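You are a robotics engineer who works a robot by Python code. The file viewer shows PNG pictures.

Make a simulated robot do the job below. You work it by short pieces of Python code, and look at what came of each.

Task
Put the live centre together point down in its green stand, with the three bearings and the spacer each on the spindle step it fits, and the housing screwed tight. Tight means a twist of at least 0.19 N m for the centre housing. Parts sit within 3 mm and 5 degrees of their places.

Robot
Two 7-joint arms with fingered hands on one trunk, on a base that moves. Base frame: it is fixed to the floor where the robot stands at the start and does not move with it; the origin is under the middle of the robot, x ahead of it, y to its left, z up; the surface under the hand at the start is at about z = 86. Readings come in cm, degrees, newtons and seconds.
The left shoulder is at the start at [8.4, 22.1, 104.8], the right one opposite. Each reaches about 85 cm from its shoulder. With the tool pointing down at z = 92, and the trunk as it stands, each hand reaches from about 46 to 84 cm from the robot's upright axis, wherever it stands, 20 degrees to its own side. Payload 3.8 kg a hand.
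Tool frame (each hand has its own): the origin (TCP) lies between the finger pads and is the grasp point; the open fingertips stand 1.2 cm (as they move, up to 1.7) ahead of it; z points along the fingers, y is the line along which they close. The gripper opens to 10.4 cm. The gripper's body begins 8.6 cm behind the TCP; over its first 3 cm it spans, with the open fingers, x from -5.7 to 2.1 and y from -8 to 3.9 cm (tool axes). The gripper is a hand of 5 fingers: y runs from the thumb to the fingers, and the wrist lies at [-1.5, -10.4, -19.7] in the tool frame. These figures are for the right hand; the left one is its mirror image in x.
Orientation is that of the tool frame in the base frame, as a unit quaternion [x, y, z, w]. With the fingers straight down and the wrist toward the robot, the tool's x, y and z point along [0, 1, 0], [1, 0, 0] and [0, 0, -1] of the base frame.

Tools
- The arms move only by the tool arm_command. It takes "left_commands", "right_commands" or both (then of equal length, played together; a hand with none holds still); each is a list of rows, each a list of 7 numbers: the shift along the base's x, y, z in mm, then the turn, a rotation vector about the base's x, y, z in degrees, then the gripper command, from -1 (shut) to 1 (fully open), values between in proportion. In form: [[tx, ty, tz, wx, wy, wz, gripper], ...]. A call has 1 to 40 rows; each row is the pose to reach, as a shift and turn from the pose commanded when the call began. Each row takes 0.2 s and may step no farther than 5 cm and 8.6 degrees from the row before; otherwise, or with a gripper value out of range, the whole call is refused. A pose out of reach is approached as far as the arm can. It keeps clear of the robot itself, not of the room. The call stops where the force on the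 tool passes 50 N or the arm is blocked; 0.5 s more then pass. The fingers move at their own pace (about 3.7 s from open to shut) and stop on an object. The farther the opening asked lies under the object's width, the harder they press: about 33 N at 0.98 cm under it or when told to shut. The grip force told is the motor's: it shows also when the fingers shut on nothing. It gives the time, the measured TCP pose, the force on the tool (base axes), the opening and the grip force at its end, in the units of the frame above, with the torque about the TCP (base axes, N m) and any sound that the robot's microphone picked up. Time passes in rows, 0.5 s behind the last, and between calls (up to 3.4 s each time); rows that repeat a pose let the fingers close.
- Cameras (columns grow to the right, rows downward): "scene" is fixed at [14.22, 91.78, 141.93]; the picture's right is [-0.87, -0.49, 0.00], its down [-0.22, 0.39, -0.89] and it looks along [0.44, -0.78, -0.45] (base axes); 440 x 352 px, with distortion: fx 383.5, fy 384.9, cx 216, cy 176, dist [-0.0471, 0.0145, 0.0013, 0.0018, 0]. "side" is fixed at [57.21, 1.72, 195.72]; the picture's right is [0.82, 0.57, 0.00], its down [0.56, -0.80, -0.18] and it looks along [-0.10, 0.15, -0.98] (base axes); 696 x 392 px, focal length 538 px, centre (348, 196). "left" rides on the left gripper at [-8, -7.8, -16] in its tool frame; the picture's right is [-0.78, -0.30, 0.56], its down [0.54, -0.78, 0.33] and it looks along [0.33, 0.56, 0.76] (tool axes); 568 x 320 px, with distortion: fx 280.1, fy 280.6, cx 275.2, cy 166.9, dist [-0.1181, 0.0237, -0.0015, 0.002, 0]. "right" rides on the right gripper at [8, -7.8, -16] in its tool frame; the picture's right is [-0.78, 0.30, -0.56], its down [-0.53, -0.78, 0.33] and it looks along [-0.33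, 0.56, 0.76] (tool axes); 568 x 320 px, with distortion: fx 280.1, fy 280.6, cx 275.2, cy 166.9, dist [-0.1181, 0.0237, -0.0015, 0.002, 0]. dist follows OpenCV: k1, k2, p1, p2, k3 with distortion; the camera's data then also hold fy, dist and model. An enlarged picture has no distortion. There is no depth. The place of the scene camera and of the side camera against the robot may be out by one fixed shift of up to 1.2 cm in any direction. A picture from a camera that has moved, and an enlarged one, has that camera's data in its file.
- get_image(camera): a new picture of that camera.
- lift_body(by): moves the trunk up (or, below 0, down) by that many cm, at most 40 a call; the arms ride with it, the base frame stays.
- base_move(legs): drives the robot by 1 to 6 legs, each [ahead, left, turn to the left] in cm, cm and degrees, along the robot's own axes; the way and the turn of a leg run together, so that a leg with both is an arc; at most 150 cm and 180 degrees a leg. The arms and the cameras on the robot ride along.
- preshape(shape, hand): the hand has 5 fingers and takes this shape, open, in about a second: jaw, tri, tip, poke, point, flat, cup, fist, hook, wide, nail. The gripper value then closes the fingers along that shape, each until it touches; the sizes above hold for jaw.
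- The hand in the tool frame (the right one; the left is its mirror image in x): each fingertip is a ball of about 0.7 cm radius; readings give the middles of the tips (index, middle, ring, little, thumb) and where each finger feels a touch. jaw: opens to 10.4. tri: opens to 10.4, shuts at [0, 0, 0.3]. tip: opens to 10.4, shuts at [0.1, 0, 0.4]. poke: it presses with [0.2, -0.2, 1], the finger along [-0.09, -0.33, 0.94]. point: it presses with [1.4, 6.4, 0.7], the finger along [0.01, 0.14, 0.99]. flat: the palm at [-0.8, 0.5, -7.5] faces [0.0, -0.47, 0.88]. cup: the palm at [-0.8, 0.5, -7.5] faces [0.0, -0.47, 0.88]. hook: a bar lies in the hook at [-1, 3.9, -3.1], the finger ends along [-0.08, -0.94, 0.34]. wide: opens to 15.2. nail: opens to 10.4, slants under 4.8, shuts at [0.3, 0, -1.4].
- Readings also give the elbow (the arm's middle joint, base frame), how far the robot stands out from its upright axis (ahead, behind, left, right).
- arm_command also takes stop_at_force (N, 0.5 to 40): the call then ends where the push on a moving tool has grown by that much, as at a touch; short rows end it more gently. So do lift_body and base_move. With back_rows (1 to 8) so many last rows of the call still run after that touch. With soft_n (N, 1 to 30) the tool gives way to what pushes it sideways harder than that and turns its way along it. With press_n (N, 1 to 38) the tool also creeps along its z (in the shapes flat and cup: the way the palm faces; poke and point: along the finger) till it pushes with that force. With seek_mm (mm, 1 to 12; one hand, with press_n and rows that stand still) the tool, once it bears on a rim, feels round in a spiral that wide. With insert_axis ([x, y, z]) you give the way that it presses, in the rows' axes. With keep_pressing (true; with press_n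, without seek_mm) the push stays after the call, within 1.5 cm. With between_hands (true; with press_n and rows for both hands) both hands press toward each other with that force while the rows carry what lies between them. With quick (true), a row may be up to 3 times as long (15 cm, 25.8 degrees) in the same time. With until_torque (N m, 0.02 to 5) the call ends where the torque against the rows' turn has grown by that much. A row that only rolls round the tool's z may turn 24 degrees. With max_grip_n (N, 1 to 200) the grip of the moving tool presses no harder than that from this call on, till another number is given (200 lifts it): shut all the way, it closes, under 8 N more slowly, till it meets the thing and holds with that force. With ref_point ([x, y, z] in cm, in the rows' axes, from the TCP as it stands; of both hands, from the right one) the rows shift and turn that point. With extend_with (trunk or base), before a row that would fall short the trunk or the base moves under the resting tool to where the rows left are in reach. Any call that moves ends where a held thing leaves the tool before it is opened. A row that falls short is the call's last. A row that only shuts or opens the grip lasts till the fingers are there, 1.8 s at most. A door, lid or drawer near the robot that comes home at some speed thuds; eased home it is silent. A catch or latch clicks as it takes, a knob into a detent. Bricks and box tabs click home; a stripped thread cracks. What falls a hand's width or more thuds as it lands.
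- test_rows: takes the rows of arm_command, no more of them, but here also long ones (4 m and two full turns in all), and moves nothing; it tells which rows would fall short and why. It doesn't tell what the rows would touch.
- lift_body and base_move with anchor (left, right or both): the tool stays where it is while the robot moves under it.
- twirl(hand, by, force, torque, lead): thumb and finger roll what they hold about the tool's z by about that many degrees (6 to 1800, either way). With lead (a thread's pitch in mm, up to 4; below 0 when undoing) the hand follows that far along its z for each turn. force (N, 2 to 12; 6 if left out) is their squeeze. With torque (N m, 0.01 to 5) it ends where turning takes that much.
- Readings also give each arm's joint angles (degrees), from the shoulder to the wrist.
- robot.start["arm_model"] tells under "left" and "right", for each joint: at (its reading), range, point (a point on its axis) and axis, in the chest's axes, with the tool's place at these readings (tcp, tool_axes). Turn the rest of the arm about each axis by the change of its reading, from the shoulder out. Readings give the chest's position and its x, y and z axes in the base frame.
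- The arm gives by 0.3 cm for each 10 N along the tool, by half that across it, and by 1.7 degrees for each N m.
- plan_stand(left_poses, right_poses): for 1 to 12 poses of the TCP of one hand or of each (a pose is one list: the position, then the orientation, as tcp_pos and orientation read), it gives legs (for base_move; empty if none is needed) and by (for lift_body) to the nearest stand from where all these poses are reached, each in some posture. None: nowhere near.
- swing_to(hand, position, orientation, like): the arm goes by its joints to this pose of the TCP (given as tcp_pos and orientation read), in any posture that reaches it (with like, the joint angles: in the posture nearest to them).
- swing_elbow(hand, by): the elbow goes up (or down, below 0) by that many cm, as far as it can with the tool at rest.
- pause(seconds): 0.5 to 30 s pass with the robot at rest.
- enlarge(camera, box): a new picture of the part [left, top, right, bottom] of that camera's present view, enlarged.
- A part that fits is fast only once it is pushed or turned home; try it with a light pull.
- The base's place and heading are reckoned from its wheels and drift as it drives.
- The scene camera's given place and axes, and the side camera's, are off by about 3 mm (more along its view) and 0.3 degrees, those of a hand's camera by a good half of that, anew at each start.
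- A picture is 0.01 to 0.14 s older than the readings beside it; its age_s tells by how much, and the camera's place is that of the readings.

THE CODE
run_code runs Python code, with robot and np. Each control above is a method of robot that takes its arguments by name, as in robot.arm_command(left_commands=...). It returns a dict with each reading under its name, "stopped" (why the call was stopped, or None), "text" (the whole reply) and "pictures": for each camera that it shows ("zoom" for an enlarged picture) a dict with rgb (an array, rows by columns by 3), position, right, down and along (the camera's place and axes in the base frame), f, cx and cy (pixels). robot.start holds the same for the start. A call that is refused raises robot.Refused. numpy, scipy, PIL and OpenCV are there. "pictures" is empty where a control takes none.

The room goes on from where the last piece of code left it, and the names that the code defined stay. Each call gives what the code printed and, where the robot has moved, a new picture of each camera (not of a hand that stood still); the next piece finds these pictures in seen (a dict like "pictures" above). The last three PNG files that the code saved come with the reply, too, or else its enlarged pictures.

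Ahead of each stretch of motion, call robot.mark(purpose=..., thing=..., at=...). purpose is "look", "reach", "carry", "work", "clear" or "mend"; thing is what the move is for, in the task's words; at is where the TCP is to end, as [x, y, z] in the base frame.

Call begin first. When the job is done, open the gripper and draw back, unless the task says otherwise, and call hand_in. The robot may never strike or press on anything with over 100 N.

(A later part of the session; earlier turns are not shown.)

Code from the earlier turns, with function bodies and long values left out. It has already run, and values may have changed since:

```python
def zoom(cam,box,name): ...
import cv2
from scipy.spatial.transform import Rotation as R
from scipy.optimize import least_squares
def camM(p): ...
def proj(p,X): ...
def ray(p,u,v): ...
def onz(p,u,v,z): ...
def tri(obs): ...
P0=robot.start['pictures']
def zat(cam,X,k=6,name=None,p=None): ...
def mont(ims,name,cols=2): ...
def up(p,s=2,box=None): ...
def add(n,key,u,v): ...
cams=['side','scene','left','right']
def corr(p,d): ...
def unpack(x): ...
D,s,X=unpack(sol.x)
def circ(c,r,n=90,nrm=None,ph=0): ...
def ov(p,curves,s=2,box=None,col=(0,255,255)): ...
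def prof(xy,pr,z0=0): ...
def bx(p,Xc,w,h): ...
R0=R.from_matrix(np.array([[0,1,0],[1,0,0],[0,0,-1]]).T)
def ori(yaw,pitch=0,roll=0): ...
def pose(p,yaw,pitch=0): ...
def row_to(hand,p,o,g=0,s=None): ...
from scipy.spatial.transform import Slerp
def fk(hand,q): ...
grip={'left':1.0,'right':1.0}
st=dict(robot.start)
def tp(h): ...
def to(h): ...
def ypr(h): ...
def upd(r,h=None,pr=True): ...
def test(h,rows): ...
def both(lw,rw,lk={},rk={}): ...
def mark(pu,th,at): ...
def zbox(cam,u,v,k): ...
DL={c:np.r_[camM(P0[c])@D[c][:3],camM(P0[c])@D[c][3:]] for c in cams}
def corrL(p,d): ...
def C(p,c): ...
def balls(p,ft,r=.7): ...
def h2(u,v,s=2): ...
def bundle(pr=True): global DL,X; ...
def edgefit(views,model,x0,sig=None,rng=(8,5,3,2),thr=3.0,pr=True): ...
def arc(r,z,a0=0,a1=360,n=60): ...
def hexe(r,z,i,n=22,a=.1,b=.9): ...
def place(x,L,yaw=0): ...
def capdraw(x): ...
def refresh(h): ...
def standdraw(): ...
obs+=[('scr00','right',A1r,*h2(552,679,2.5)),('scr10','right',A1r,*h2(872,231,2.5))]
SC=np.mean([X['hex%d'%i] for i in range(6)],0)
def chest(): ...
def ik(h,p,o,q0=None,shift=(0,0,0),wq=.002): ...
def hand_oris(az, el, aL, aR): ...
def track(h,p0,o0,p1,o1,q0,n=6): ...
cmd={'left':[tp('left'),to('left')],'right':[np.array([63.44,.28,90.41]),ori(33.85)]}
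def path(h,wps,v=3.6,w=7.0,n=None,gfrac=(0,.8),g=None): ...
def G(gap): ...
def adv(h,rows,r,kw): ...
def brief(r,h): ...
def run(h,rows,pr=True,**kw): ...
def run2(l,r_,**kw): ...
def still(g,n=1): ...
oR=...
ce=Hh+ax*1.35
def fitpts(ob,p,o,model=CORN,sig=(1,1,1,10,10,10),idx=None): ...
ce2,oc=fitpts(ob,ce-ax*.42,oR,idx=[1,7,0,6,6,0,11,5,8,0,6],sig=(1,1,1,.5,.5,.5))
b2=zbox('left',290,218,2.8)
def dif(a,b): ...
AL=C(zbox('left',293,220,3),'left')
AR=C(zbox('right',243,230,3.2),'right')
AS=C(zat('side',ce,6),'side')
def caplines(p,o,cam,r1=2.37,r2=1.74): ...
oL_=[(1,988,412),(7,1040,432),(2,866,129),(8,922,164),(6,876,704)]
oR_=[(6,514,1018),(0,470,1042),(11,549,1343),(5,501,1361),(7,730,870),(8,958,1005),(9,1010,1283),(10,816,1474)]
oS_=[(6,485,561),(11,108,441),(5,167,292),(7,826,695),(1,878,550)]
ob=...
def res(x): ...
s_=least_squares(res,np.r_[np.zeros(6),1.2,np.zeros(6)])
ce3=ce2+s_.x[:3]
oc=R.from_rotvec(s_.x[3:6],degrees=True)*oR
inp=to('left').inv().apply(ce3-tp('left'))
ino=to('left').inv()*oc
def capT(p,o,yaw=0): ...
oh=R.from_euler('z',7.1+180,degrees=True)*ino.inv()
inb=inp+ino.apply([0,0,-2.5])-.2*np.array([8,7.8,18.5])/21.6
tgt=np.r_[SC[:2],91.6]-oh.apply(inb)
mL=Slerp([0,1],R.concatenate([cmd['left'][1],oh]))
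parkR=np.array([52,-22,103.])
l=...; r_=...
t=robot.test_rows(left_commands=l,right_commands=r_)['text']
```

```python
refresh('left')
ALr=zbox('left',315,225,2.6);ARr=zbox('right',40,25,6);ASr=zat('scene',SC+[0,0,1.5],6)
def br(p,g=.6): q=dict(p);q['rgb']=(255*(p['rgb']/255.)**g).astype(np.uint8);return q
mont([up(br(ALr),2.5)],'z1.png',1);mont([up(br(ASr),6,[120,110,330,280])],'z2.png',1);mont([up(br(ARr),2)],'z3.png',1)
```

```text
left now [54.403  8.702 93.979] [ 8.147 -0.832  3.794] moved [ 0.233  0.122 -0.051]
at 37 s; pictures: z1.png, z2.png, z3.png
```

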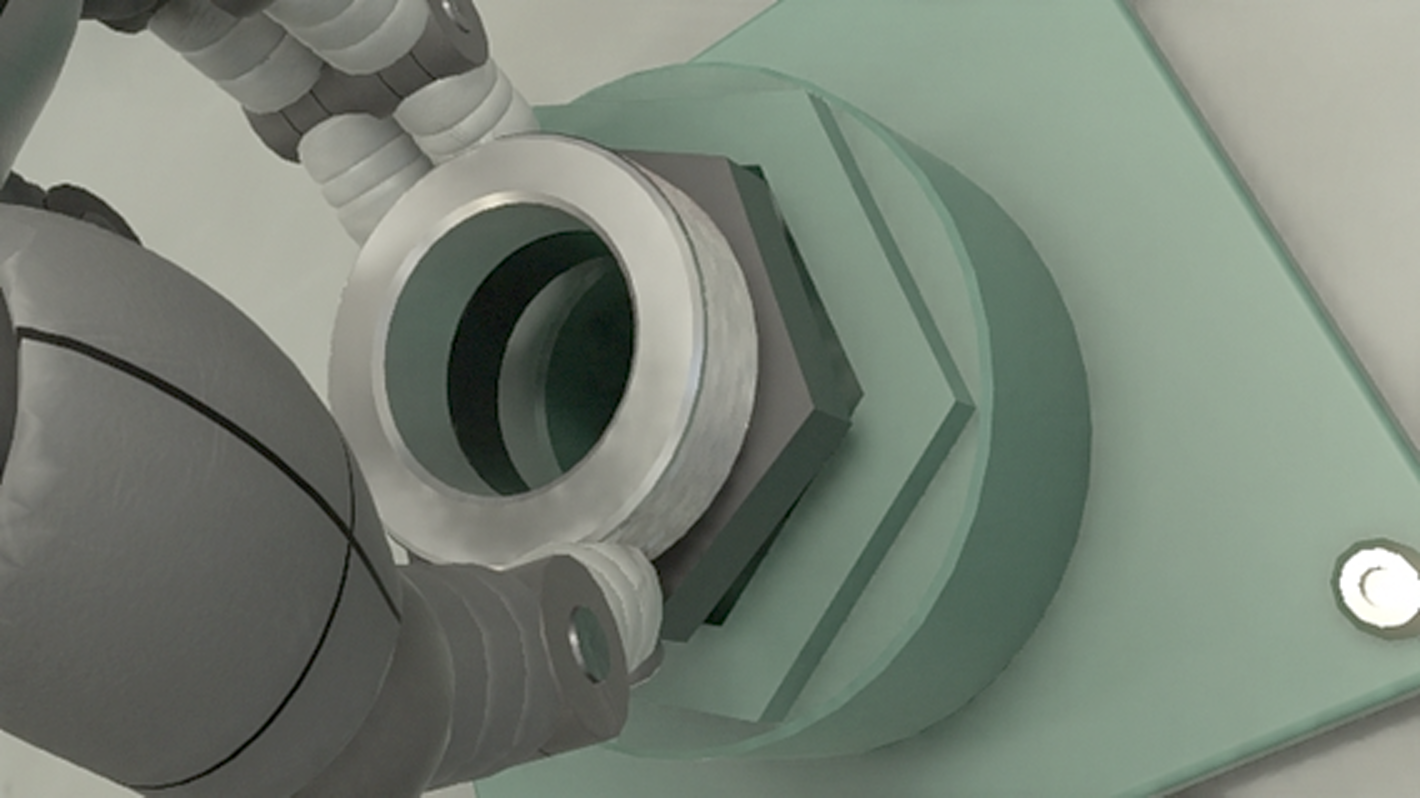

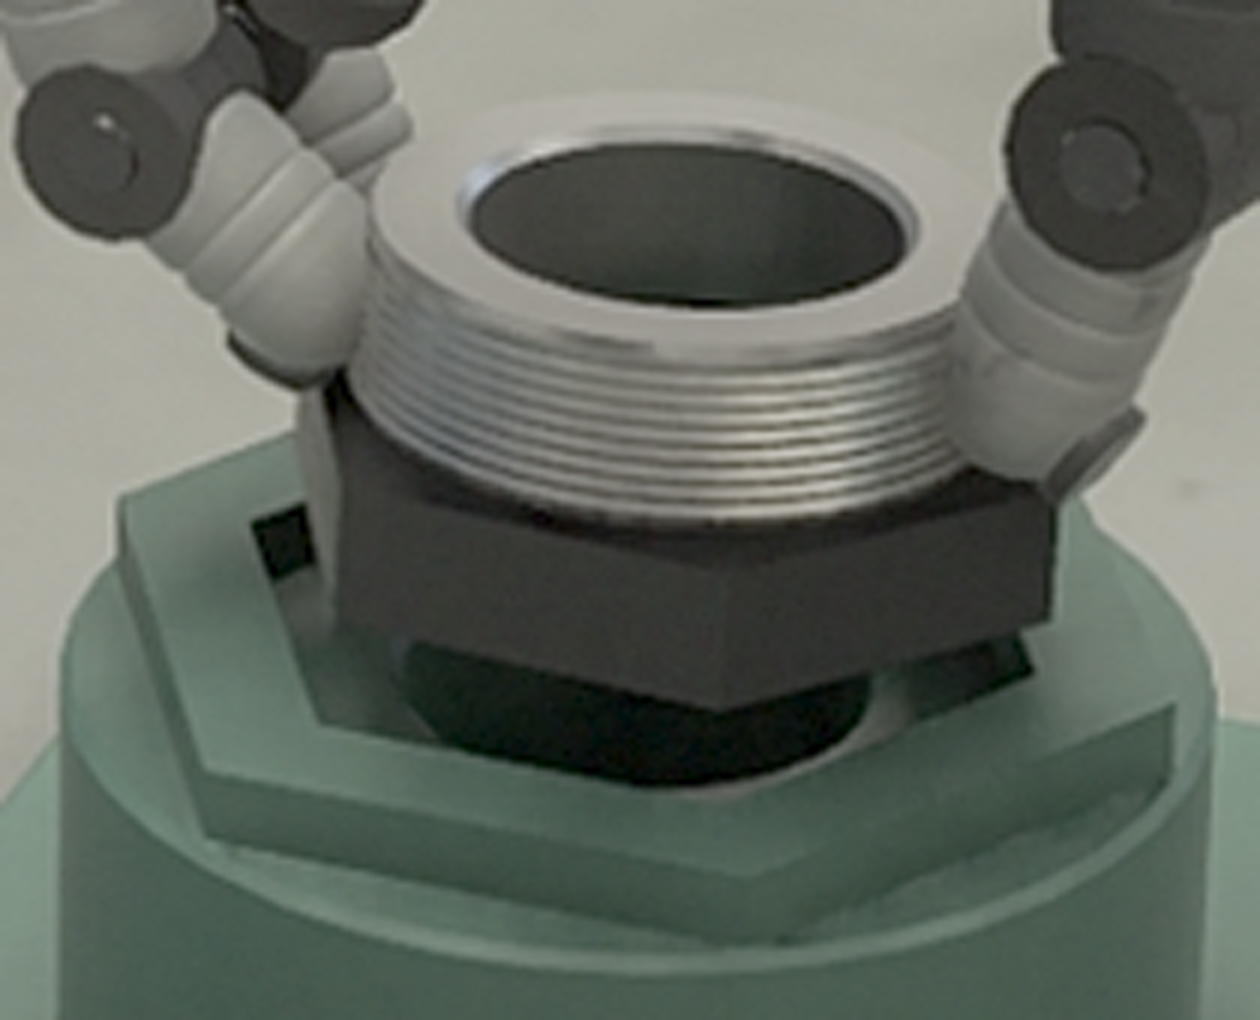

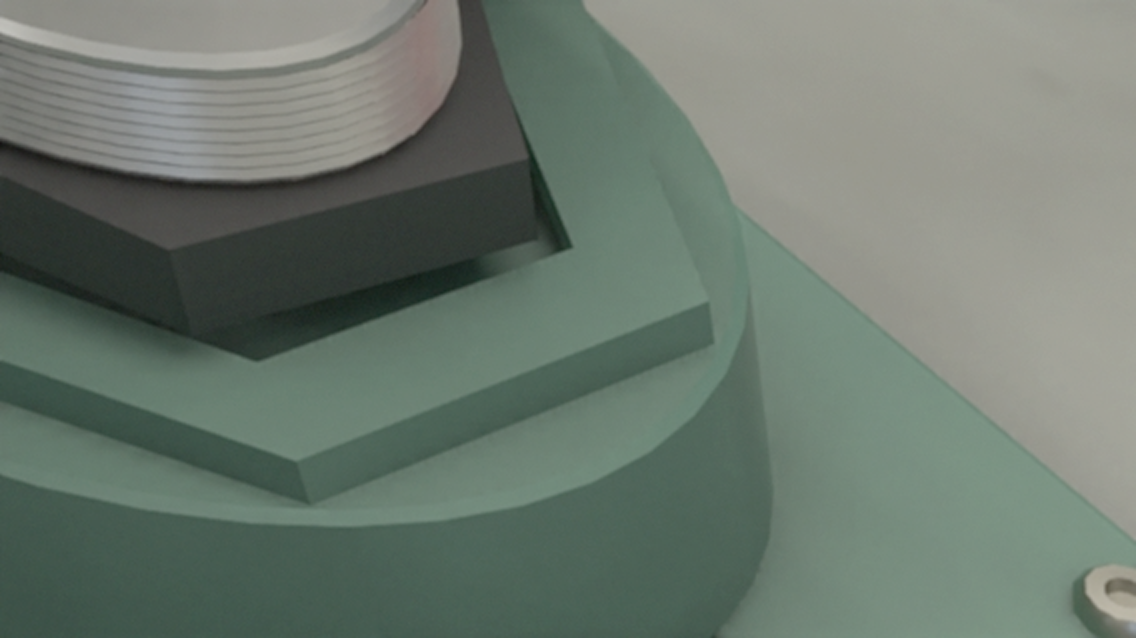

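```python
def pk(L,s,off=(0,0)): return [np.array(h2(u,v,s))+off for u,v in L]
def standpts(ro=4.28): return np.vstack([circ(SC,3.175,6,ph=7.1)[:6],circ(SC,ro,6,ph=7.1)[:6],[X[k] for k in('scr00','scr01','scr10','scr11')]])
def reg(p,uvs,W=None,sig=.2):
    W=standpts() if W is None else W
    idx=[int(np.linalg.norm(proj(p,W)-uv,axis=1).argmin()) for uv in uvs]
    s_=least_squares(lambda x:np.r_[(proj(p,W[idx]-x)-uvs).ravel()/.7,x/sig],np.zeros(3));print('reg',idx,s_.x,np.abs(s_.fun[:-3]*.7).max().round(1))
    q=dict(p);q['position']=p['position']+s_.x;return q
VL=reg(C(ALr,'left'),pk([(762,166),(864,394),(722,626),(806,91),(954,401),(757,721),(1379,586)],2.5))
VS=reg(C(ASr,'scene'),pk([(250,522),(320,725),(1035,672),(118,497),(202,768),(755,875),(1176,705)],6,(120,110)))
VR=reg(C(ARr,'right'),pk([(257,361),(573,247),(298,460),(707,300),(1122,590)],2))
ob=[(VL,q) for q in pk([(728,157),(814,407),(765,184),(852,420),(689,643)],2.5)]+[(VS,q) for q in pk([(340,494),(724,569),(1056,497),(334,628),(722,711),(1049,620)],6,(120,110))]+[(VR,q) for q in pk([(168,250),(526,158),(190,339),(538,239)],2)]
CB=np.vstack([circ([0,0,z],3.115,6)[:6] for z in(1.1,0)])
pb,ob_=fitpts(ob,SC+[0,0,.5],R.from_euler('z',4,degrees=True),model=CB,idx=[5,4,11,10,9,1,2,3,7,8,9,4,5,10,11])
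print(pb-SC,ob_.as_euler('ZYX',degrees=True))
```

```text
reg [5, 4, 3, 11, 10, 9, 12] [-0.122 -0.165  0.229] 1.2
reg [0, 1, 3, 6, 7, 8, 9] [-0.063  0.091  0.115] 0.8
reg [4, 5, 10, 11, 14] [-0.126 -0.212  0.199] 1.4
[5, 4, 11, 10, 9, 1, 2, 3, 7, 8, 9, 4, 5, 10, 11] [-0.187 -0.071  0.056  4.098  0.126 -1.285] [-0.4  0.3  0.4  0.2  0.4 -0.3  0.6  1.7 -0.2 -0.6  0.1 -0.8  0.5  1.8
  0.7 -1.1 -0.1 -0.8 -0.6  0.6  0.3  0.6  0.6 -0.1 -0.2  0.4  1.3 -2.
 -1.1  0.7]
[-0.187 -0.071  0.556] [ 2.71  -0.114  4.099]
at 37 s; pictures: none, as the robot has not moved
```

```python
def moveobj(h,pb,ob_,pt,ot):
    dR=ot*ob_.inv();return pt+dR.apply(cmd[h][0]-pb),dR*cmd[h][1]
ot=R.from_euler('z',7.1,degrees=True)
p1,o1=moveobj('left',pb,ob_,SC+[0,0,.3],ot);print(p1-cmd['left'][0])
mark('carry','live centre cap',p1-[0,0,.85])
r=run('left',path('left',[(p1,o1)],n=4))
refresh('left')
def standmodel(cam,edges_in,edges_out):
    return [SC+ot.apply(hexe(3.175,0,i)) for i in edges_in]+[SC+ot.apply(hexe(4.28,0,i)) for i in edges_out]
def areg(p,curves,sig=.25,rng=(8,5,3,2)):
    x=edgefit([br(p)],lambda x,k:[(c-x,0) for c in curves],np.zeros(3),sig=[sig]*3,thr=1.5,rng=rng);q=dict(p);q['position']=p['position']+x;return q
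def like(new,old): q=dict(old);q['rgb']=new['rgb'];return q
ALr2=zbox('left',315,225,2.6);VR2=like(zbox('right',40,25,6),VR);VS2=like(zat('scene',SC+[0,0,1.5],6),VS)
VL2=C(ALr2,'left');VL2['position']=VL2['position']+[-.1,-.15,.2]
cv=[SC+[0,0,.3]+ot.apply(circ([0,0,z],3.115,6)) for z in(0,1.1)]+[circ(SC,3.175,6,ph=7.1),circ(SC,4.28,6,ph=7.1)]
mont([ov(br(VL2),cv,2),ov(br(VR2),cv,2)],'z1.png',1);mont([ov(br(VS2),cv,6,[120,110,330,280])],'z2.png',1)
```

```text
[ 0.158  0.255 -0.273]
left t 37.9 ypr [12.342 -0.359 -0.446] cmd [54.506  8.94  93.747]
   tcp_pos [54.36, 8.8, 93.71]
   wrist_force [0.3, 0.3, -0.7]
   ft_torque [0.02, -0.03, -0.01]
   finger_gap 3.94
   gripper_force 18.4
   fingertips [[-0.67, 2.82, 0.44], [0.83, 2.63, 0.25], [2.54, -0.43, -6.52], [3.62, -0.58, -7.05], [0.0, -2.9, 0.26]]
   touch [[-0.7, 2.24, 0.42], [0.65, 2.24, 0.28], None, None, [-0.09, -2.41, 0.28]]
   joint angles [-41.1, 142.5, 68.4, 114.0, 76.4, -76.8, 89.7]
left now [54.53   8.949 93.561] [12.455 -0.281 -0.489] moved [ 0.17   0.149 -0.149]
at 38 s; pictures: scene, left, side, z1.png, z2.png
```

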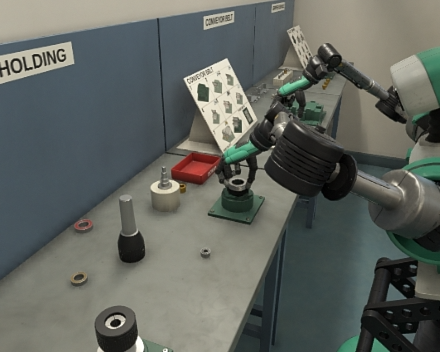

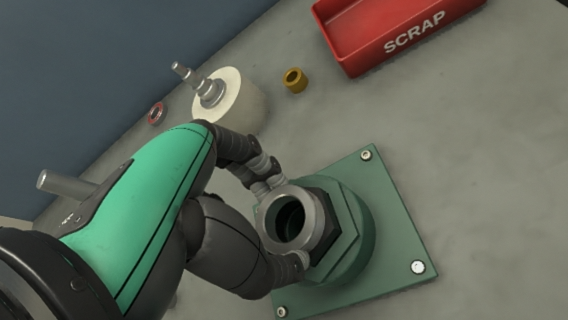

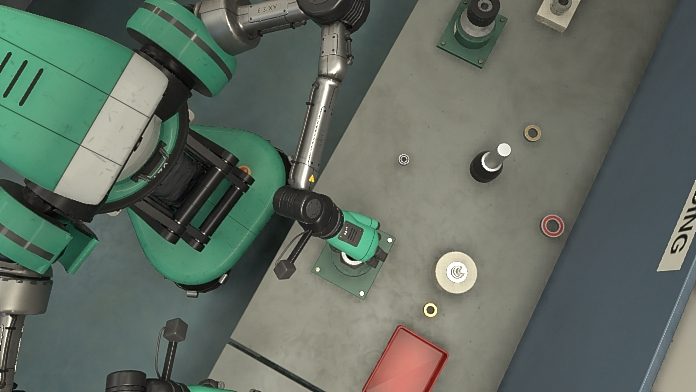

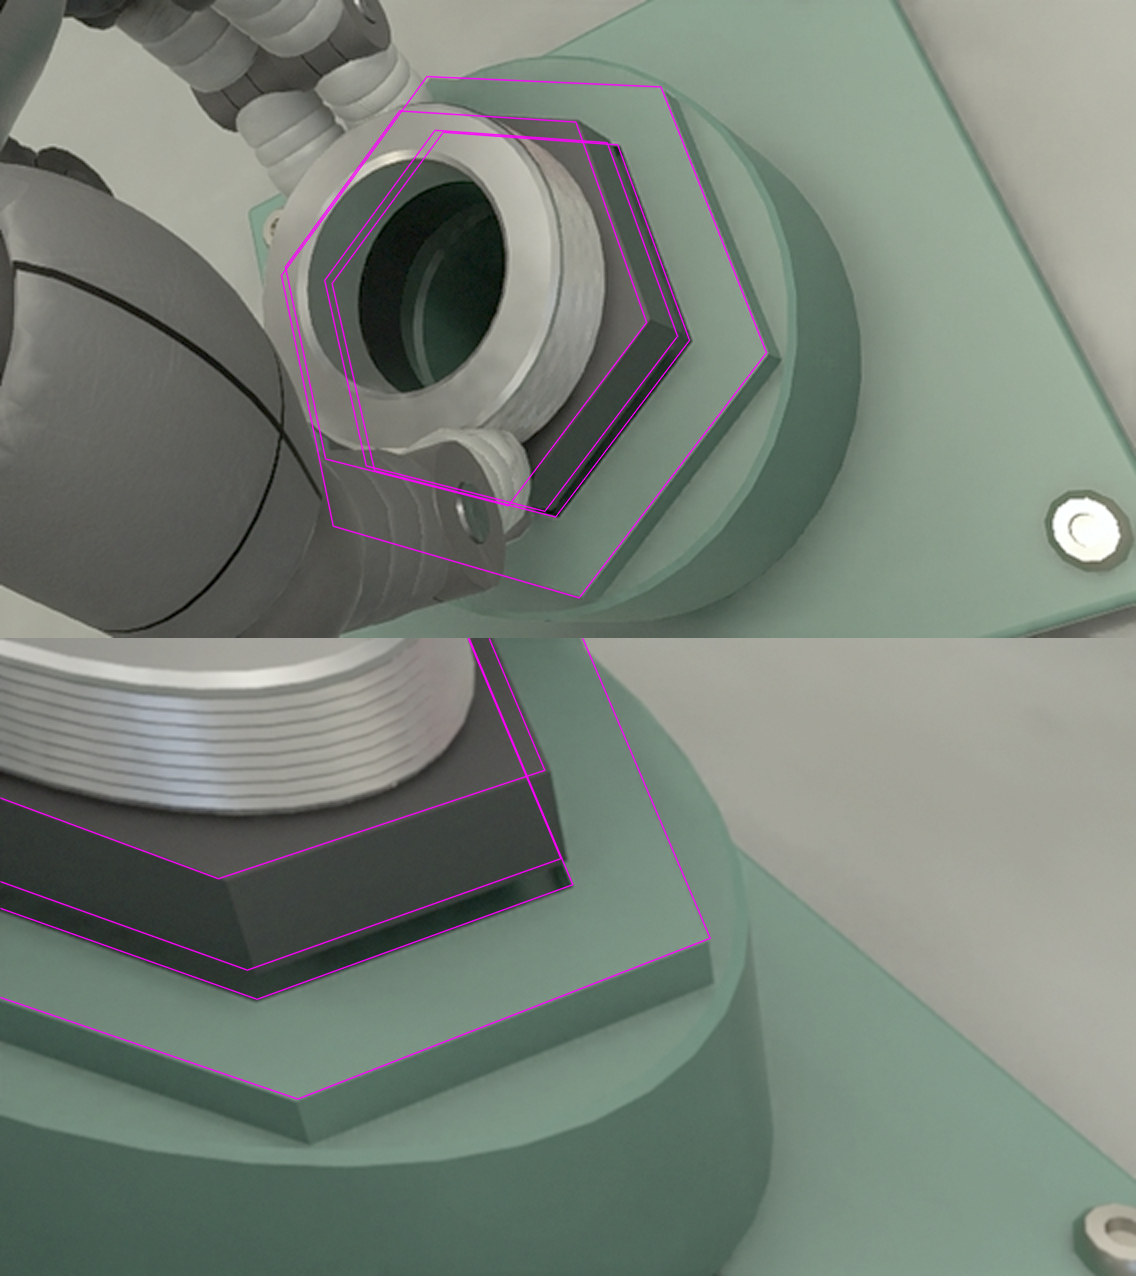

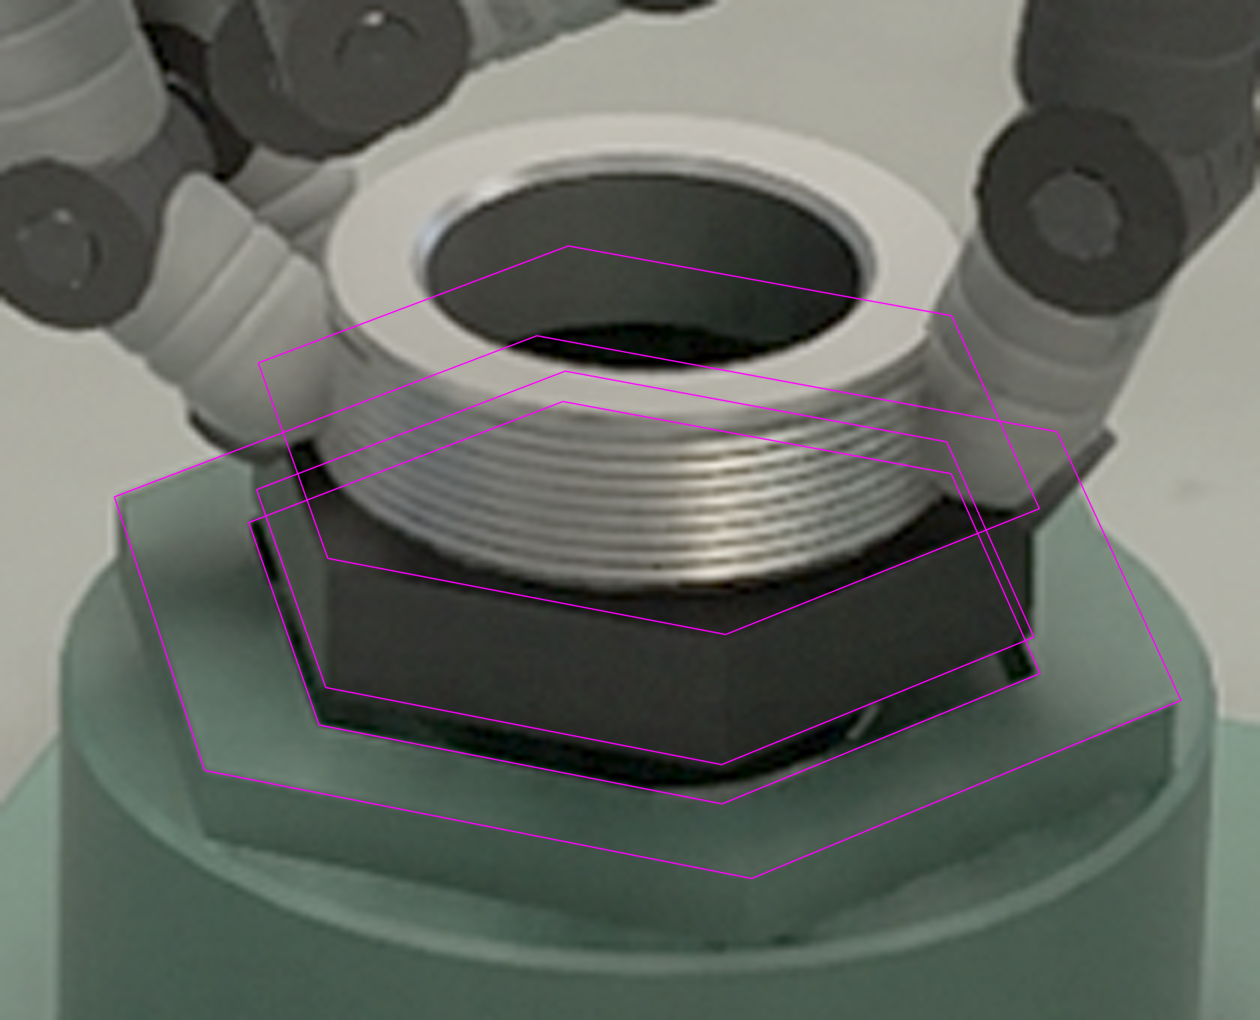

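```python
def down(h,d,step=2.0,dxy=(0,0)):
    n=int(np.ceil(d/step));return [[dxy[0],dxy[1],-d*(i+1)/n,0,0,0,grip[h]] for i in range(n)]
r=run('left',down('left',11,1.6,(-.3,0)),stop_at_force=4)
VR2=like(zbox('right',40,25,6),VR);VS2=like(zat('scene',SC+[0,0,1.5],6),VS)
cv=[SC+[0,0,-.6]+ot.apply(circ([0,0,z],3.115,6)) for z in(1.1,)]
mont([ov(br(VR2),cv,1.5),ov(br(VS2),cv,4,[120,110,330,280])],'z1.png',2)
```

```text
left t 39.7 ypr [12.341 -0.287 -0.357] cmd [54.476  8.94  92.647]
   tcp_pos [54.38, 8.86, 92.75]
   wrist_force [-0.9, 0.2, 0.9]
   ft_torque [0.05, -0.05, -0.01]
   finger_gap 3.94
   gripper_force 18.3
   fingertips [[-0.73, 2.72, 0.42], [0.83, 2.63, 0.25], [2.54, -0.43, -6.52], [3.62, -0.58, -7.05], [0.0, -2.9, 0.26]]
   touch [[-0.65, 2.29, 0.43], [0.56, 2.22, 0.31], None, None, [0.01, -2.44, 0.25]]
   joint angles [-41.7, 142.6, 67.6, 114.5, 75.2, -76.1, 90.6]
at 40 s; pictures: scene, left, side, z1.png
```

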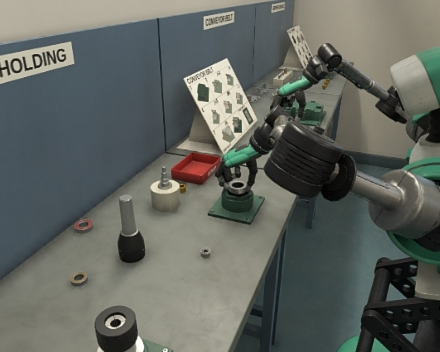

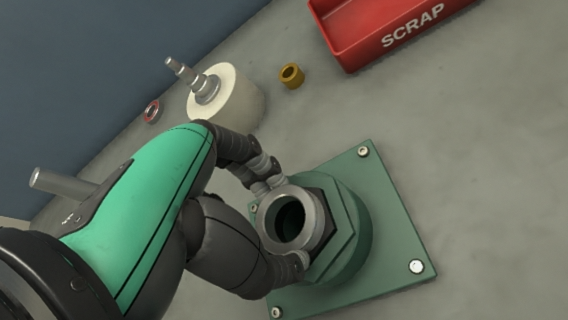

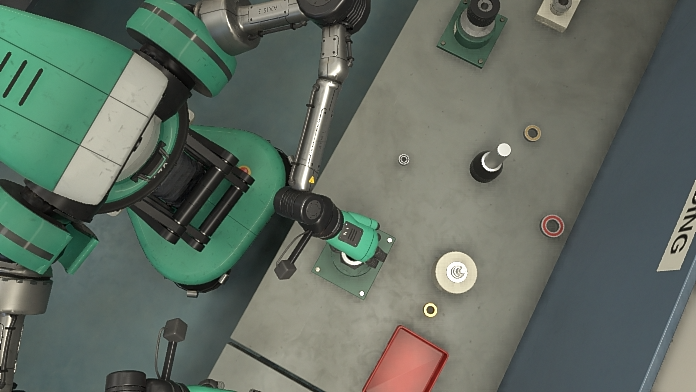

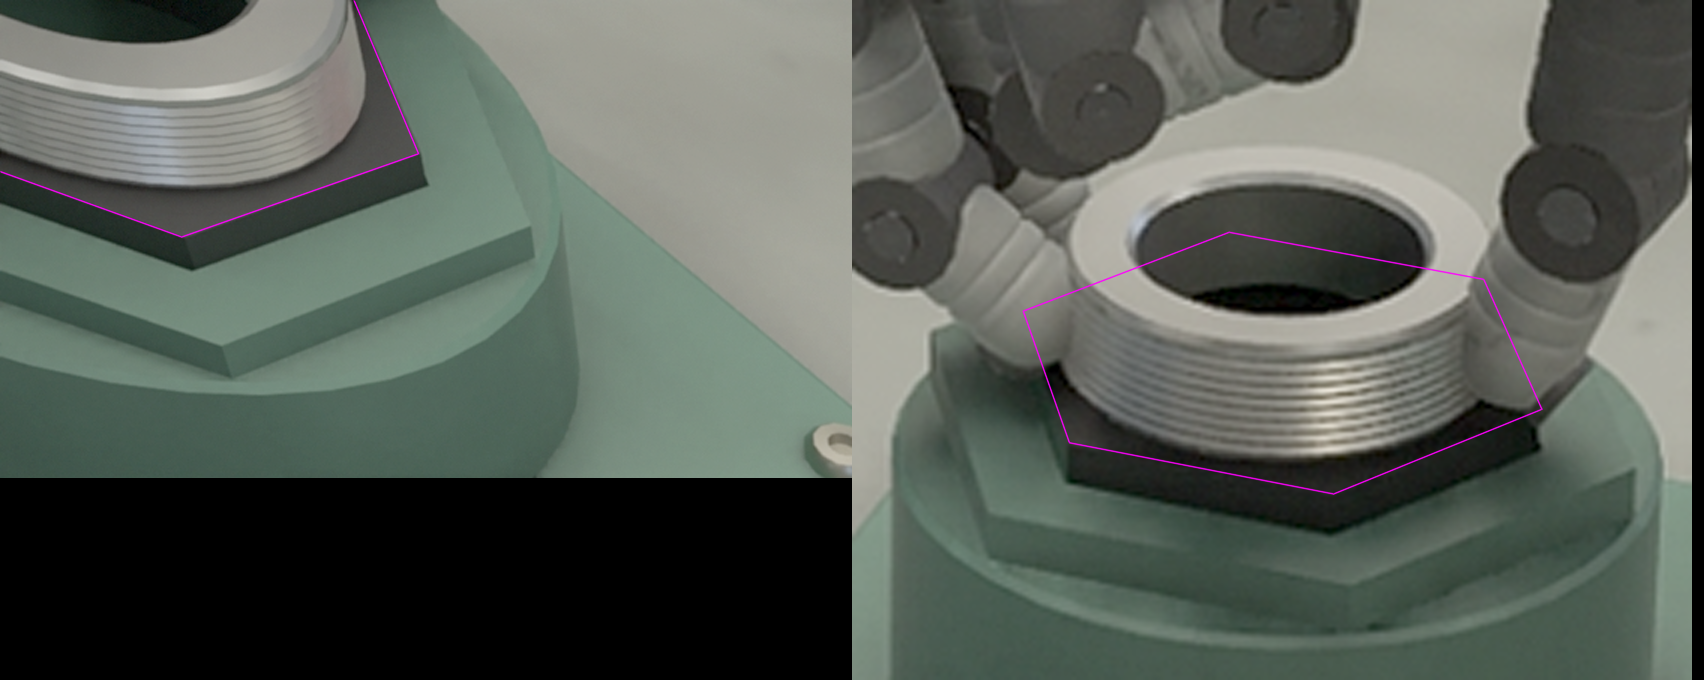

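```python
def shift(a,b,box):
    l,t,r,bt=box;A=cv2.cvtColor(a['rgb'],cv2.COLOR_RGB2GRAY).astype(np.float32);Bq=cv2.cvtColor(b['rgb'],cv2.COLOR_RGB2GRAY).astype(np.float32)
    g=lambda I:np.hypot(cv2.Sobel(I,cv2.CV_32F,1,0),cv2.Sobel(I,cv2.CV_32F,0,1))
    m=cv2.matchTemplate(g(Bq)[t-8:bt+8,l-8:r+8],g(A)[t:bt,l:r],cv2.TM_CCOEFF_NORMED);m=cv2.resize(m,None,fx=10,fy=10,interpolation=cv2.INTER_CUBIC)
    j,i=np.unravel_index(m.argmax(),m.shape);return (i+.5)/10-8.5,(j+.5)/10-8.5,m.max()
print(shift(ALr,ALr2,(145,70,262,205)))
mont([ALr,ALr2,dif(ALr,ALr2)],'z1.png')
# bundle with a small free shift for each hand-camera stand (reading noise)
def addobs(c,p,L,s=1,off=(0,0)):
    for n,u,v in L: obs.append((n,c,p,*(np.array(h2(u,v,s))+off)))
addobs('left',ALr,[('hex5',762,166),('hex4',864,394),('hex3',722,626),('scr00',1379,586)],2.5)
addobs('left',ALr2,[('hex5',621,146),('hex4',691,341),('hex3',556,517),('scr00',1088,529)],2)
addobs('right',ARr,[('hex4',257,361),('hex5',573,247),('scr10',1122,590)],2)
addobs('scene',ASr,[('hex0',250,522),('hex1',320,725),('hex3',1035,672)],6,(120,110))
def bundle(pr=True):
    global X,DL,SC
    names=sorted({o[0] for o in obs})
    X0=np.array([X[n] if n in X else tri([(o[2],o[3],o[4]) for o in obs if o[0]==n])[0] for n in names])
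    key=lambda o:tuple(np.round(o[2]['position'],2))
    vs=sorted({key(o) for o in obs if o[1] in('left','right')});nv=3*len(vs)
    grp={}
    for o in obs: grp.setdefault(id(o[2]),[]).append(o)
    def un(x):
        Dl={c:x[6*i:6*i+6].copy() for i,c in enumerate(cams)}
        for c in('side','scene'): Dl[c][:3]+=camM(P0[c])@x[24:27]
        return Dl,dict(zip(vs,x[27:27+nv].reshape(-1,3))),dict(zip(names,x[27+nv:].reshape(-1,3)))
    sig=np.r_[[.2,.2,.35,.2,.2,.2]*2,[.11,.11,.2,.12,.12,.12]*2,[.6]*3,[.08]*nv]
    def res(x):
        Dl,V,Xx=un(x);r=[x[:27+nv]/sig]
        for g in grp.values():
            o=g[0];r.append((proj(corrL(o[2],Dl[o[1]]),np.array([Xx[a[0]] for a in g])-V.get(key(o),0))-[a[3:5] for a in g]).ravel())
        return np.concatenate(r)
    sol=least_squares(res,np.r_[np.zeros(27+nv),X0.ravel()],loss='soft_l1',f_scale=2);DL,V,X=un(sol.x)
    SC=np.mean([X['hex%d'%i] for i in range(6)],0)
    if pr:
        print(DL,sol.x[24:27],np.sqrt(np.mean(sol.fun[27+nv:]**2)),np.abs(sol.fun[27+nv:]).max());print(np.array(list(V.values())))
        print({n:X[n].round(2).tolist() for n in names if not n.startswith(('hex','ch'))},SC)
bundle()
Sc=C(P0['scene'],'scene');Sd=C(P0['side'],'side')
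print('leg foot',onz(Sc,273,345,0),onz(Sc,309,258,0),'base rim',[onz(Sd,u,v,25).round(0) for u,v in[(280,150),(285,190),(215,280),(170,283),(230,128)]])
```

```text
(np.float64(-0.4499999999999993), np.float64(-1.6500000000000004), np.float32(0.84791994))
{'side': array([ 0.237,  0.954, -0.034,  0.031,  0.047, -0.227]), 'scene': array([-0.401, -0.168,  1.091,  0.001,  0.076,  0.098]), 'left': array([-0.007, -0.042, -0.237,  0.014, -0.012,  0.037]), 'right': array([-0.121, -0.026,  0.001,  0.06 , -0.062, -0.103])} [ 0.729 -0.588 -0.226] 0.6825069125831589 5.231320310777392
[[ 0.031  0.014 -0.055]
 [ 0.024 -0.001  0.034]
 [ 0.031  0.031 -0.015]
 [-0.03  -0.034 -0.001]
 [-0.034  0.021 -0.041]
 [ 0.017  0.021  0.029]
 [-0.044 -0.048  0.05 ]
 [-0.007  0.003  0.003]]
{'cap': [48.0, -10.71, 88.5], 'htop': [66.11, 38.92, 101.11], 'red': [83.9, 36.69, 87.13], 'scr00': [50.07, 2.01, 87.32], 'scr01': [48.59, 13.93, 87.22], 'scr10': [59.95, 3.25, 87.37], 'scr11': [58.52, 15.15, 87.2], 'small': [51.41, 30.77, 87.07], 'spacer': [72.78, 8.38, 87.79], 'sptop': [72.37, 16.85, 97.76], 'yel': [70.28, 51.15, 86.96]} [54.278  8.567 91.085]
leg foot [ 49.81  -22.671   0.   ] [ 53.782 -88.829   0.   ] base rim [array([13., 27., 25.]), array([22., 17., 25.]), array([ 21., -19.,  25.]), array([ 10., -28.,  25.]), array([-5., 23., 25.])]
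at 40 s; pictures: z1.png
```

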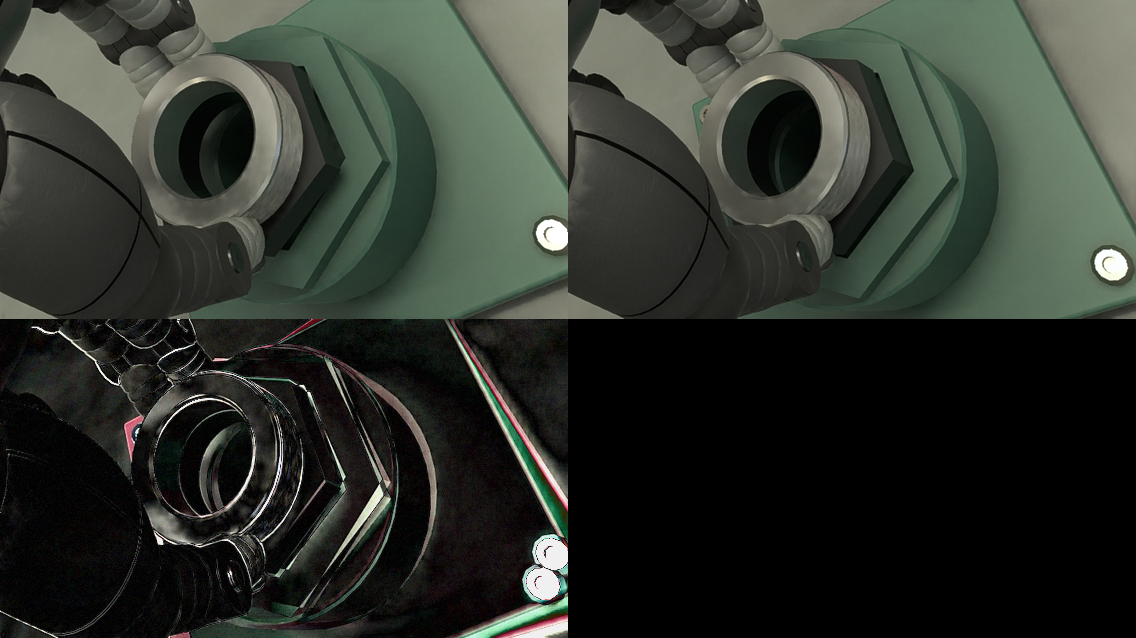

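```python
sp=X['sptop'].copy()
for y in(10,0,-10,-20,-30):
    o=ori(y);p=cmd['left'][0]
    rows=[row_to('left',q,oo,0) for q,oo in[(p+[0,0,4],cmd['left'][1]),(sp+[0,0,4],o),(sp-[0,0,2.1],o),(sp+[0,0,7],o),(SC+[0,0,13.5],o),(SC+[0,0,5.8],o)]]
    print(y,end=' ');test('left',rows)
for sh in[(0,0,0),(12,0,0),(15,0,0),(15,-7.5,0),(15,-5,0),(13,-5,0)]:
    out=[]
    for n,p,o in[('sp',sp-[0,0,2],ori(-10)),('stand',SC+[0,0,4],ori(-10)),('standhi',SC+[0,0,24],ori(-10)),('red',X['red'],ori(72,0,-10)),('yel',X['yel'],ori(10)),('small',X['small'],ori(0)),('h',X['htop'],ori(0))]:
        q,e,pts=ik('left',p,o,shift=np.array(sh,float));out.append(f"{n} {q.round().astype(int).tolist()} e{e:.1f} elb{pts[3].round().astype(int).tolist()}")
    print(sh,*out,sep='\n   ')
print(ori(72,0,-10).apply([0,0,-1]))
```

```text
10 6 left hand would fall short: row 2, 3, 4, 5 (row 2: joint 2 at its end (1 is at the shoulder); short by 5.0 cm and 1.0 degrees; another posture of the arm reaches the last pose; with extend_with the robot looks for a place from which the rows are in reach)
0 6 left hand would fall short: row 2, 3, 4, 5 (row 2: joint 2 at its end (1 is at the shoulder); short by 3.3 cm and 2.0 degrees; another posture of the arm reaches the last pose; with extend_with the robot looks for a place from which the rows are in reach)
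-10 6 left hand would fall short: row 2, 3, 4 (row 2: joint 2 at its end (1 is at the shoulder); short by 2.0 cm and 2.0 degrees; another posture of the arm reaches the last pose; with extend_with the robot looks for a place from which the rows are in reach)
-20 6 left hand would fall short: row 2, 3, 4 (row 2: joint 2 at its end (1 is at the shoulder); short by 1.7 cm and 3.0 degrees; another posture of the arm reaches the last pose; with extend_with the robot looks for a place from which the rows are in reach)
-30 6 left hand would fall short: row 2, 3, 4 (row 2: joint 2 at its end (1 is at the shoulder); short by 1.8 cm and 4.0 degrees; another posture of the arm reaches the last pose; with extend_with the robot looks for a place from which the rows are in reach)
(0, 0, 0)
   sp [-63, 146, 88, 68, 82, -65, 27] e0.1 elb[34, 36, 110]
   stand [-46, 135, 75, 115, 78, -69, 63] e0.0 elb[29, 41, 115]
   standhi [-34, 144, 89, 91, 97, -86, 47] e0.0 elb[28, 37, 121]
   red [-65, 146, 70, 51, 66, -67, 99] e8.1 elb[34, 36, 108]
   yel [-56, 128, 54, 49, 110, -46, 3] e0.0 elb[28, 44, 110]
   small [-44, 95, 62, 125, 68, -63, 46] e0.0 elb[14, 51, 106]
   h [-46, 121, 74, 74, 92, -67, 15] e0.0 elb[24, 46, 113]
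(12, 0, 0)
   sp [-45, 129, 70, 103, 84, -62, 45] e0.0 elb[39, 43, 114]
   stand [-35, 127, 74, 138, 81, -73, 78] e0.0 elb[36, 44, 117]
   standhi [-25, 134, 92, 112, 105, -91, 60] e0.0 elb[35, 41, 122]
   red [-57, 144, 59, 63, 73, -76, 105] e0.0 elb[45, 37, 111]
   yel [-47, 98, 62, 88, 83, -54, 18] e0.0 elb[27, 51, 107]
   small [-52, 74, 74, 143, 71, -71, 39] e2.1 elb[16, 51, 102]
   h [-35, 99, 73, 104, 87, -76, 24] e0.0 elb[27, 50, 109]
(15, 0, 0)
   sp [-42, 125, 70, 110, 83, -64, 49] e0.0 elb[40, 44, 114]
   stand [-34, 126, 76, 143, 83, -76, 81] e0.2 elb[39, 44, 117]
   standhi [-23, 133, 94, 116, 108, -93, 63] e0.0 elb[37, 41, 122]
   red [-54, 138, 58, 75, 71, -78, 110] e0.0 elb[46, 40, 112]
   yel [-46, 91, 63, 95, 79, -57, 19] e0.0 elb[27, 51, 105]
   small [-52, 70, 77, 143, 76, -72, 34] e4.2 elb[17, 50, 101]
   h [-34, 94, 75, 110, 86, -79, 24] e0.0 elb[28, 51, 107]
(15, -7.5, 0)
   sp [-41, 115, 69, 110, 85, -64, 36] e0.0 elb[36, 40, 112]
   stand [-39, 108, 80, 143, 85, -79, 62] e1.8 elb[33, 41, 111]
   standhi [-22, 120, 93, 119, 108, -95, 53] e0.0 elb[34, 38, 119]
   red [-52, 133, 54, 70, 72, -72, 101] e0.0 elb[44, 34, 112]
   yel [-47, 93, 63, 80, 89, -55, 3] e0.0 elb[28, 44, 106]
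   small [-51, 55, 78, 143, 76, -70, 19] e0.4 elb[10, 40, 98]
   h [-34, 90, 75, 101, 88, -79, 11] e0.0 elb[26, 44, 106]
(15, -5, 0)
   sp [-42, 118, 69, 110, 84, -64, 41] e0.0 elb[38, 42, 113]
   stand [-38, 114, 78, 143, 84, -78, 69] e1.5 elb[35, 43, 113]
   standhi [-22, 124, 93, 119, 108, -94, 57] e0.0 elb[35, 40, 120]
   red [-52, 134, 56, 72, 72, -74, 104] e0.0 elb[45, 36, 112]
   yel [-46, 92, 63, 86, 86, -56, 9] e0.0 elb[27, 46, 105]
   small [-52, 59, 77, 143, 76, -71, 23] e1.8 elb[12, 44, 99]
   h [-34, 91, 75, 104, 87, -79, 16] e0.0 elb[27, 46, 107]
(13, -5, 0)
   sp [-43, 121, 69, 105, 85, -62, 39] e0.0 elb[37, 41, 113]
   stand [-34, 114, 73, 143, 82, -75, 69] e0.1 elb[33, 43, 114]
   standhi [-24, 125, 92, 116, 106, -93, 55] e0.0 elb[33, 39, 120]
   red [-55, 139, 56, 64, 74, -72, 101] e0.0 elb[44, 35, 111]
   yel [-48, 96, 63, 81, 88, -54, 8] e0.0 elb[27, 46, 106]
   small [-51, 62, 76, 143, 73, -70, 27] e0.6 elb[11, 44, 100]
   h [-35, 95, 74, 100, 88, -77, 15] e0.0 elb[26, 46, 108]
[-0.165  0.054  0.985]
at 40 s; pictures: scene, side
```

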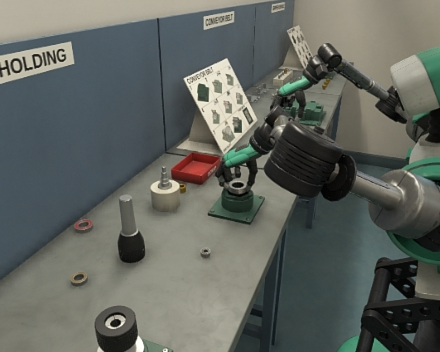

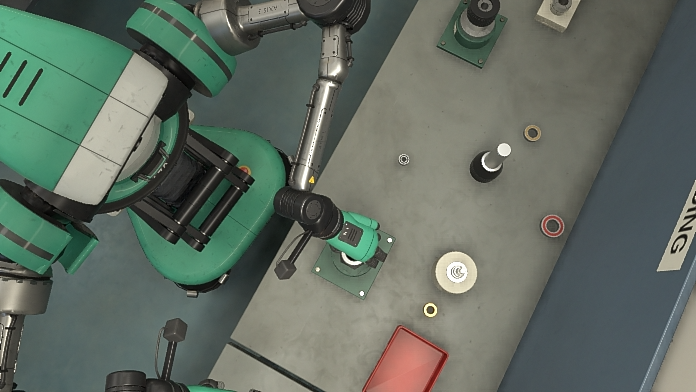

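```python
p=cmd['left'][0]
mark('clear','live centre cap',[59,19.5,101.5])
r=run('left',still(G(5.6)),pr=False)
rows=path('left',[(p+[0,0,2.8],None),((59.0,19.5,101.5),ori(-5))],g=G(3.0),gfrac=(.5,1),v=2.8)
if test('left',rows):
    r=run('left',rows,pr=False)
    mark('reach','spindle',sp-[0,0,2.1])
    r=robot.base_move(legs=[[13,-3,0]]);upd(r)
    for h in('left','right'):
        a=tp(h);refresh(h);cmd[h]=[(a+tp(h))/2,to(h)]
```

```text
8 every row is in reach
clock: 45.4
left_tcp_pos: [72.18, 16.28, 101.42]
left_orientation: [0.738, 0.675, 0.0, -0.003]
left_wrist_force: [0.5, -0.3, -0.8]
left_ft_torque: [-0.01, -0.02, 0.01]
left_finger_gap: 2.79
left_gripper_force: 0.0
left_shape: tri
left_fingertips: [[-0.76, 2.22, 0.44], [0.9, 2.19, 0.43], [2.48, -0.67, -5.49], [3.68, -0.87, -6.15], [-0.07, -2.23, 0.3]]
left_joint angles: [-38.4, 126.6, 72.5, 102.7, 87.7, -70.6, 45.4]
left_elbow: [37.79, 40.49, 115.91]
right_tcp_pos: [65.02, -25.2, 102.86]
right_orientation: [0.61, 0.792, -0.002, -0.001]
right_wrist_force: [0.5, -0.5, 0.2]
right_ft_torque: [0.03, 0.01, 0.0]
right_finger_gap: 4.05
right_gripper_force: 0.2
right_shape: tri
right_fingertips: [[0.75, 2.72, 0.4], [-0.89, 2.72, 0.43], [-2.44, -0.74, -5.51], [-3.71, -0.76, -6.3], [0.04, -2.84, 0.29]]
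right_joint angles: [102.0, 63.8, -54.6, 114.7, -98.7, 89.8, -146.9]
right_elbow: [36.3, -50.29, 105.79]
robot x, y, heading: [12.91, -3.04, -0.4]
chest position: [17.75, -3.13, 105.83]
left ypr [-5.105  0.254  0.232]
right ypr [14.793  0.252 -0.049]
left now [ 72.077  16.185 101.474] [-5.064  0.243  0.049] moved [-0.103 -0.095  0.054]
right now [ 64.959 -25.356 102.92 ] [14.772  0.164 -0.084] moved [-0.061 -0.156  0.06 ]
at 45 s; pictures: scene, right, left, side
```

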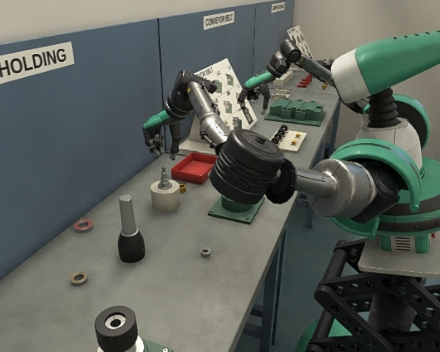

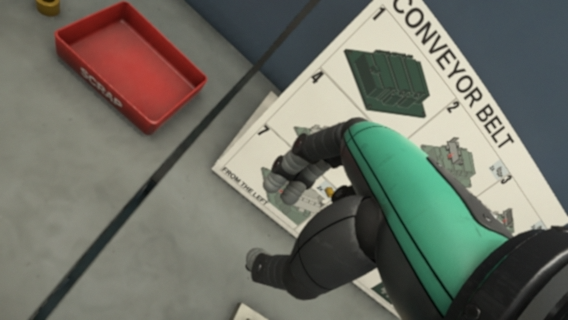

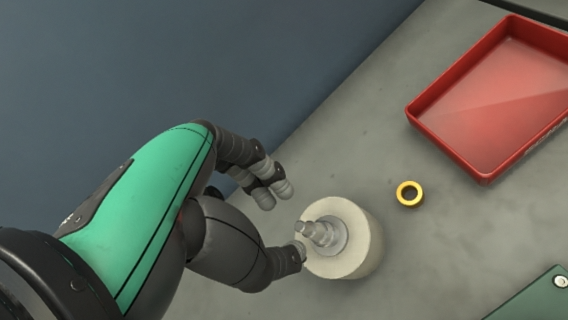

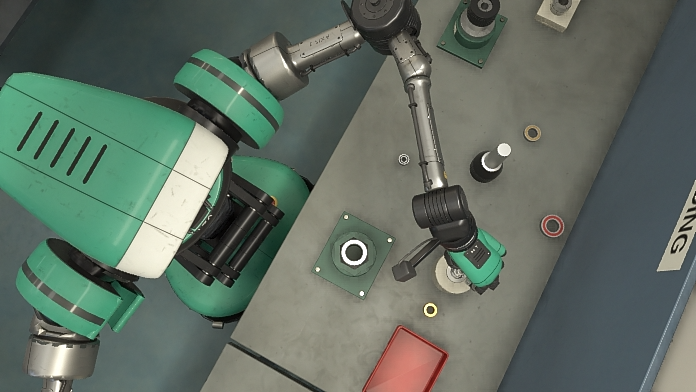

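```python
E1=zbox('left',320,232,5);E2=zbox('left',409,193,6);E3=zbox('left',560,281,6);E4=zbox('right',47,8,6);E5=zat('scene',sp+[0,0,1],6);E6=zat('side',SC,6)
print(E5['position'],E6['position'])
sprof=[(0,.42),(-1.7,.75),(-3.45,1.0),(-4.4,1.25),(-5.5,2.0)]
ft=tp('left')+to('left').apply(np.array(st['left_fingertips']))
mont([ov(C(E1,'left'),prof(sp,sprof,sp[2])+[sp[None]],1.5),ov(C(E2,'left'),[circ(X['spacer'],1.25),X['spacer'][None]],1.5),ov(C(E3,'left'),[X['scr10'][None]],1.5),ov(C(E4,'right'),[circ(X['spacer'],1.3),circ(X['spacer']-[0,0,1.75],1.3)],1.5)],'z1.png')
mont([ov(C(E5,'scene'),prof(sp,sprof,sp[2])+balls(E5,ft[[0,1,4]]),2),E6],'z2.png')
```

```text
[ 14.22  91.79 141.93] [ 57.21   1.72 195.72]
at 45 s; pictures: z1.png, z2.png
```

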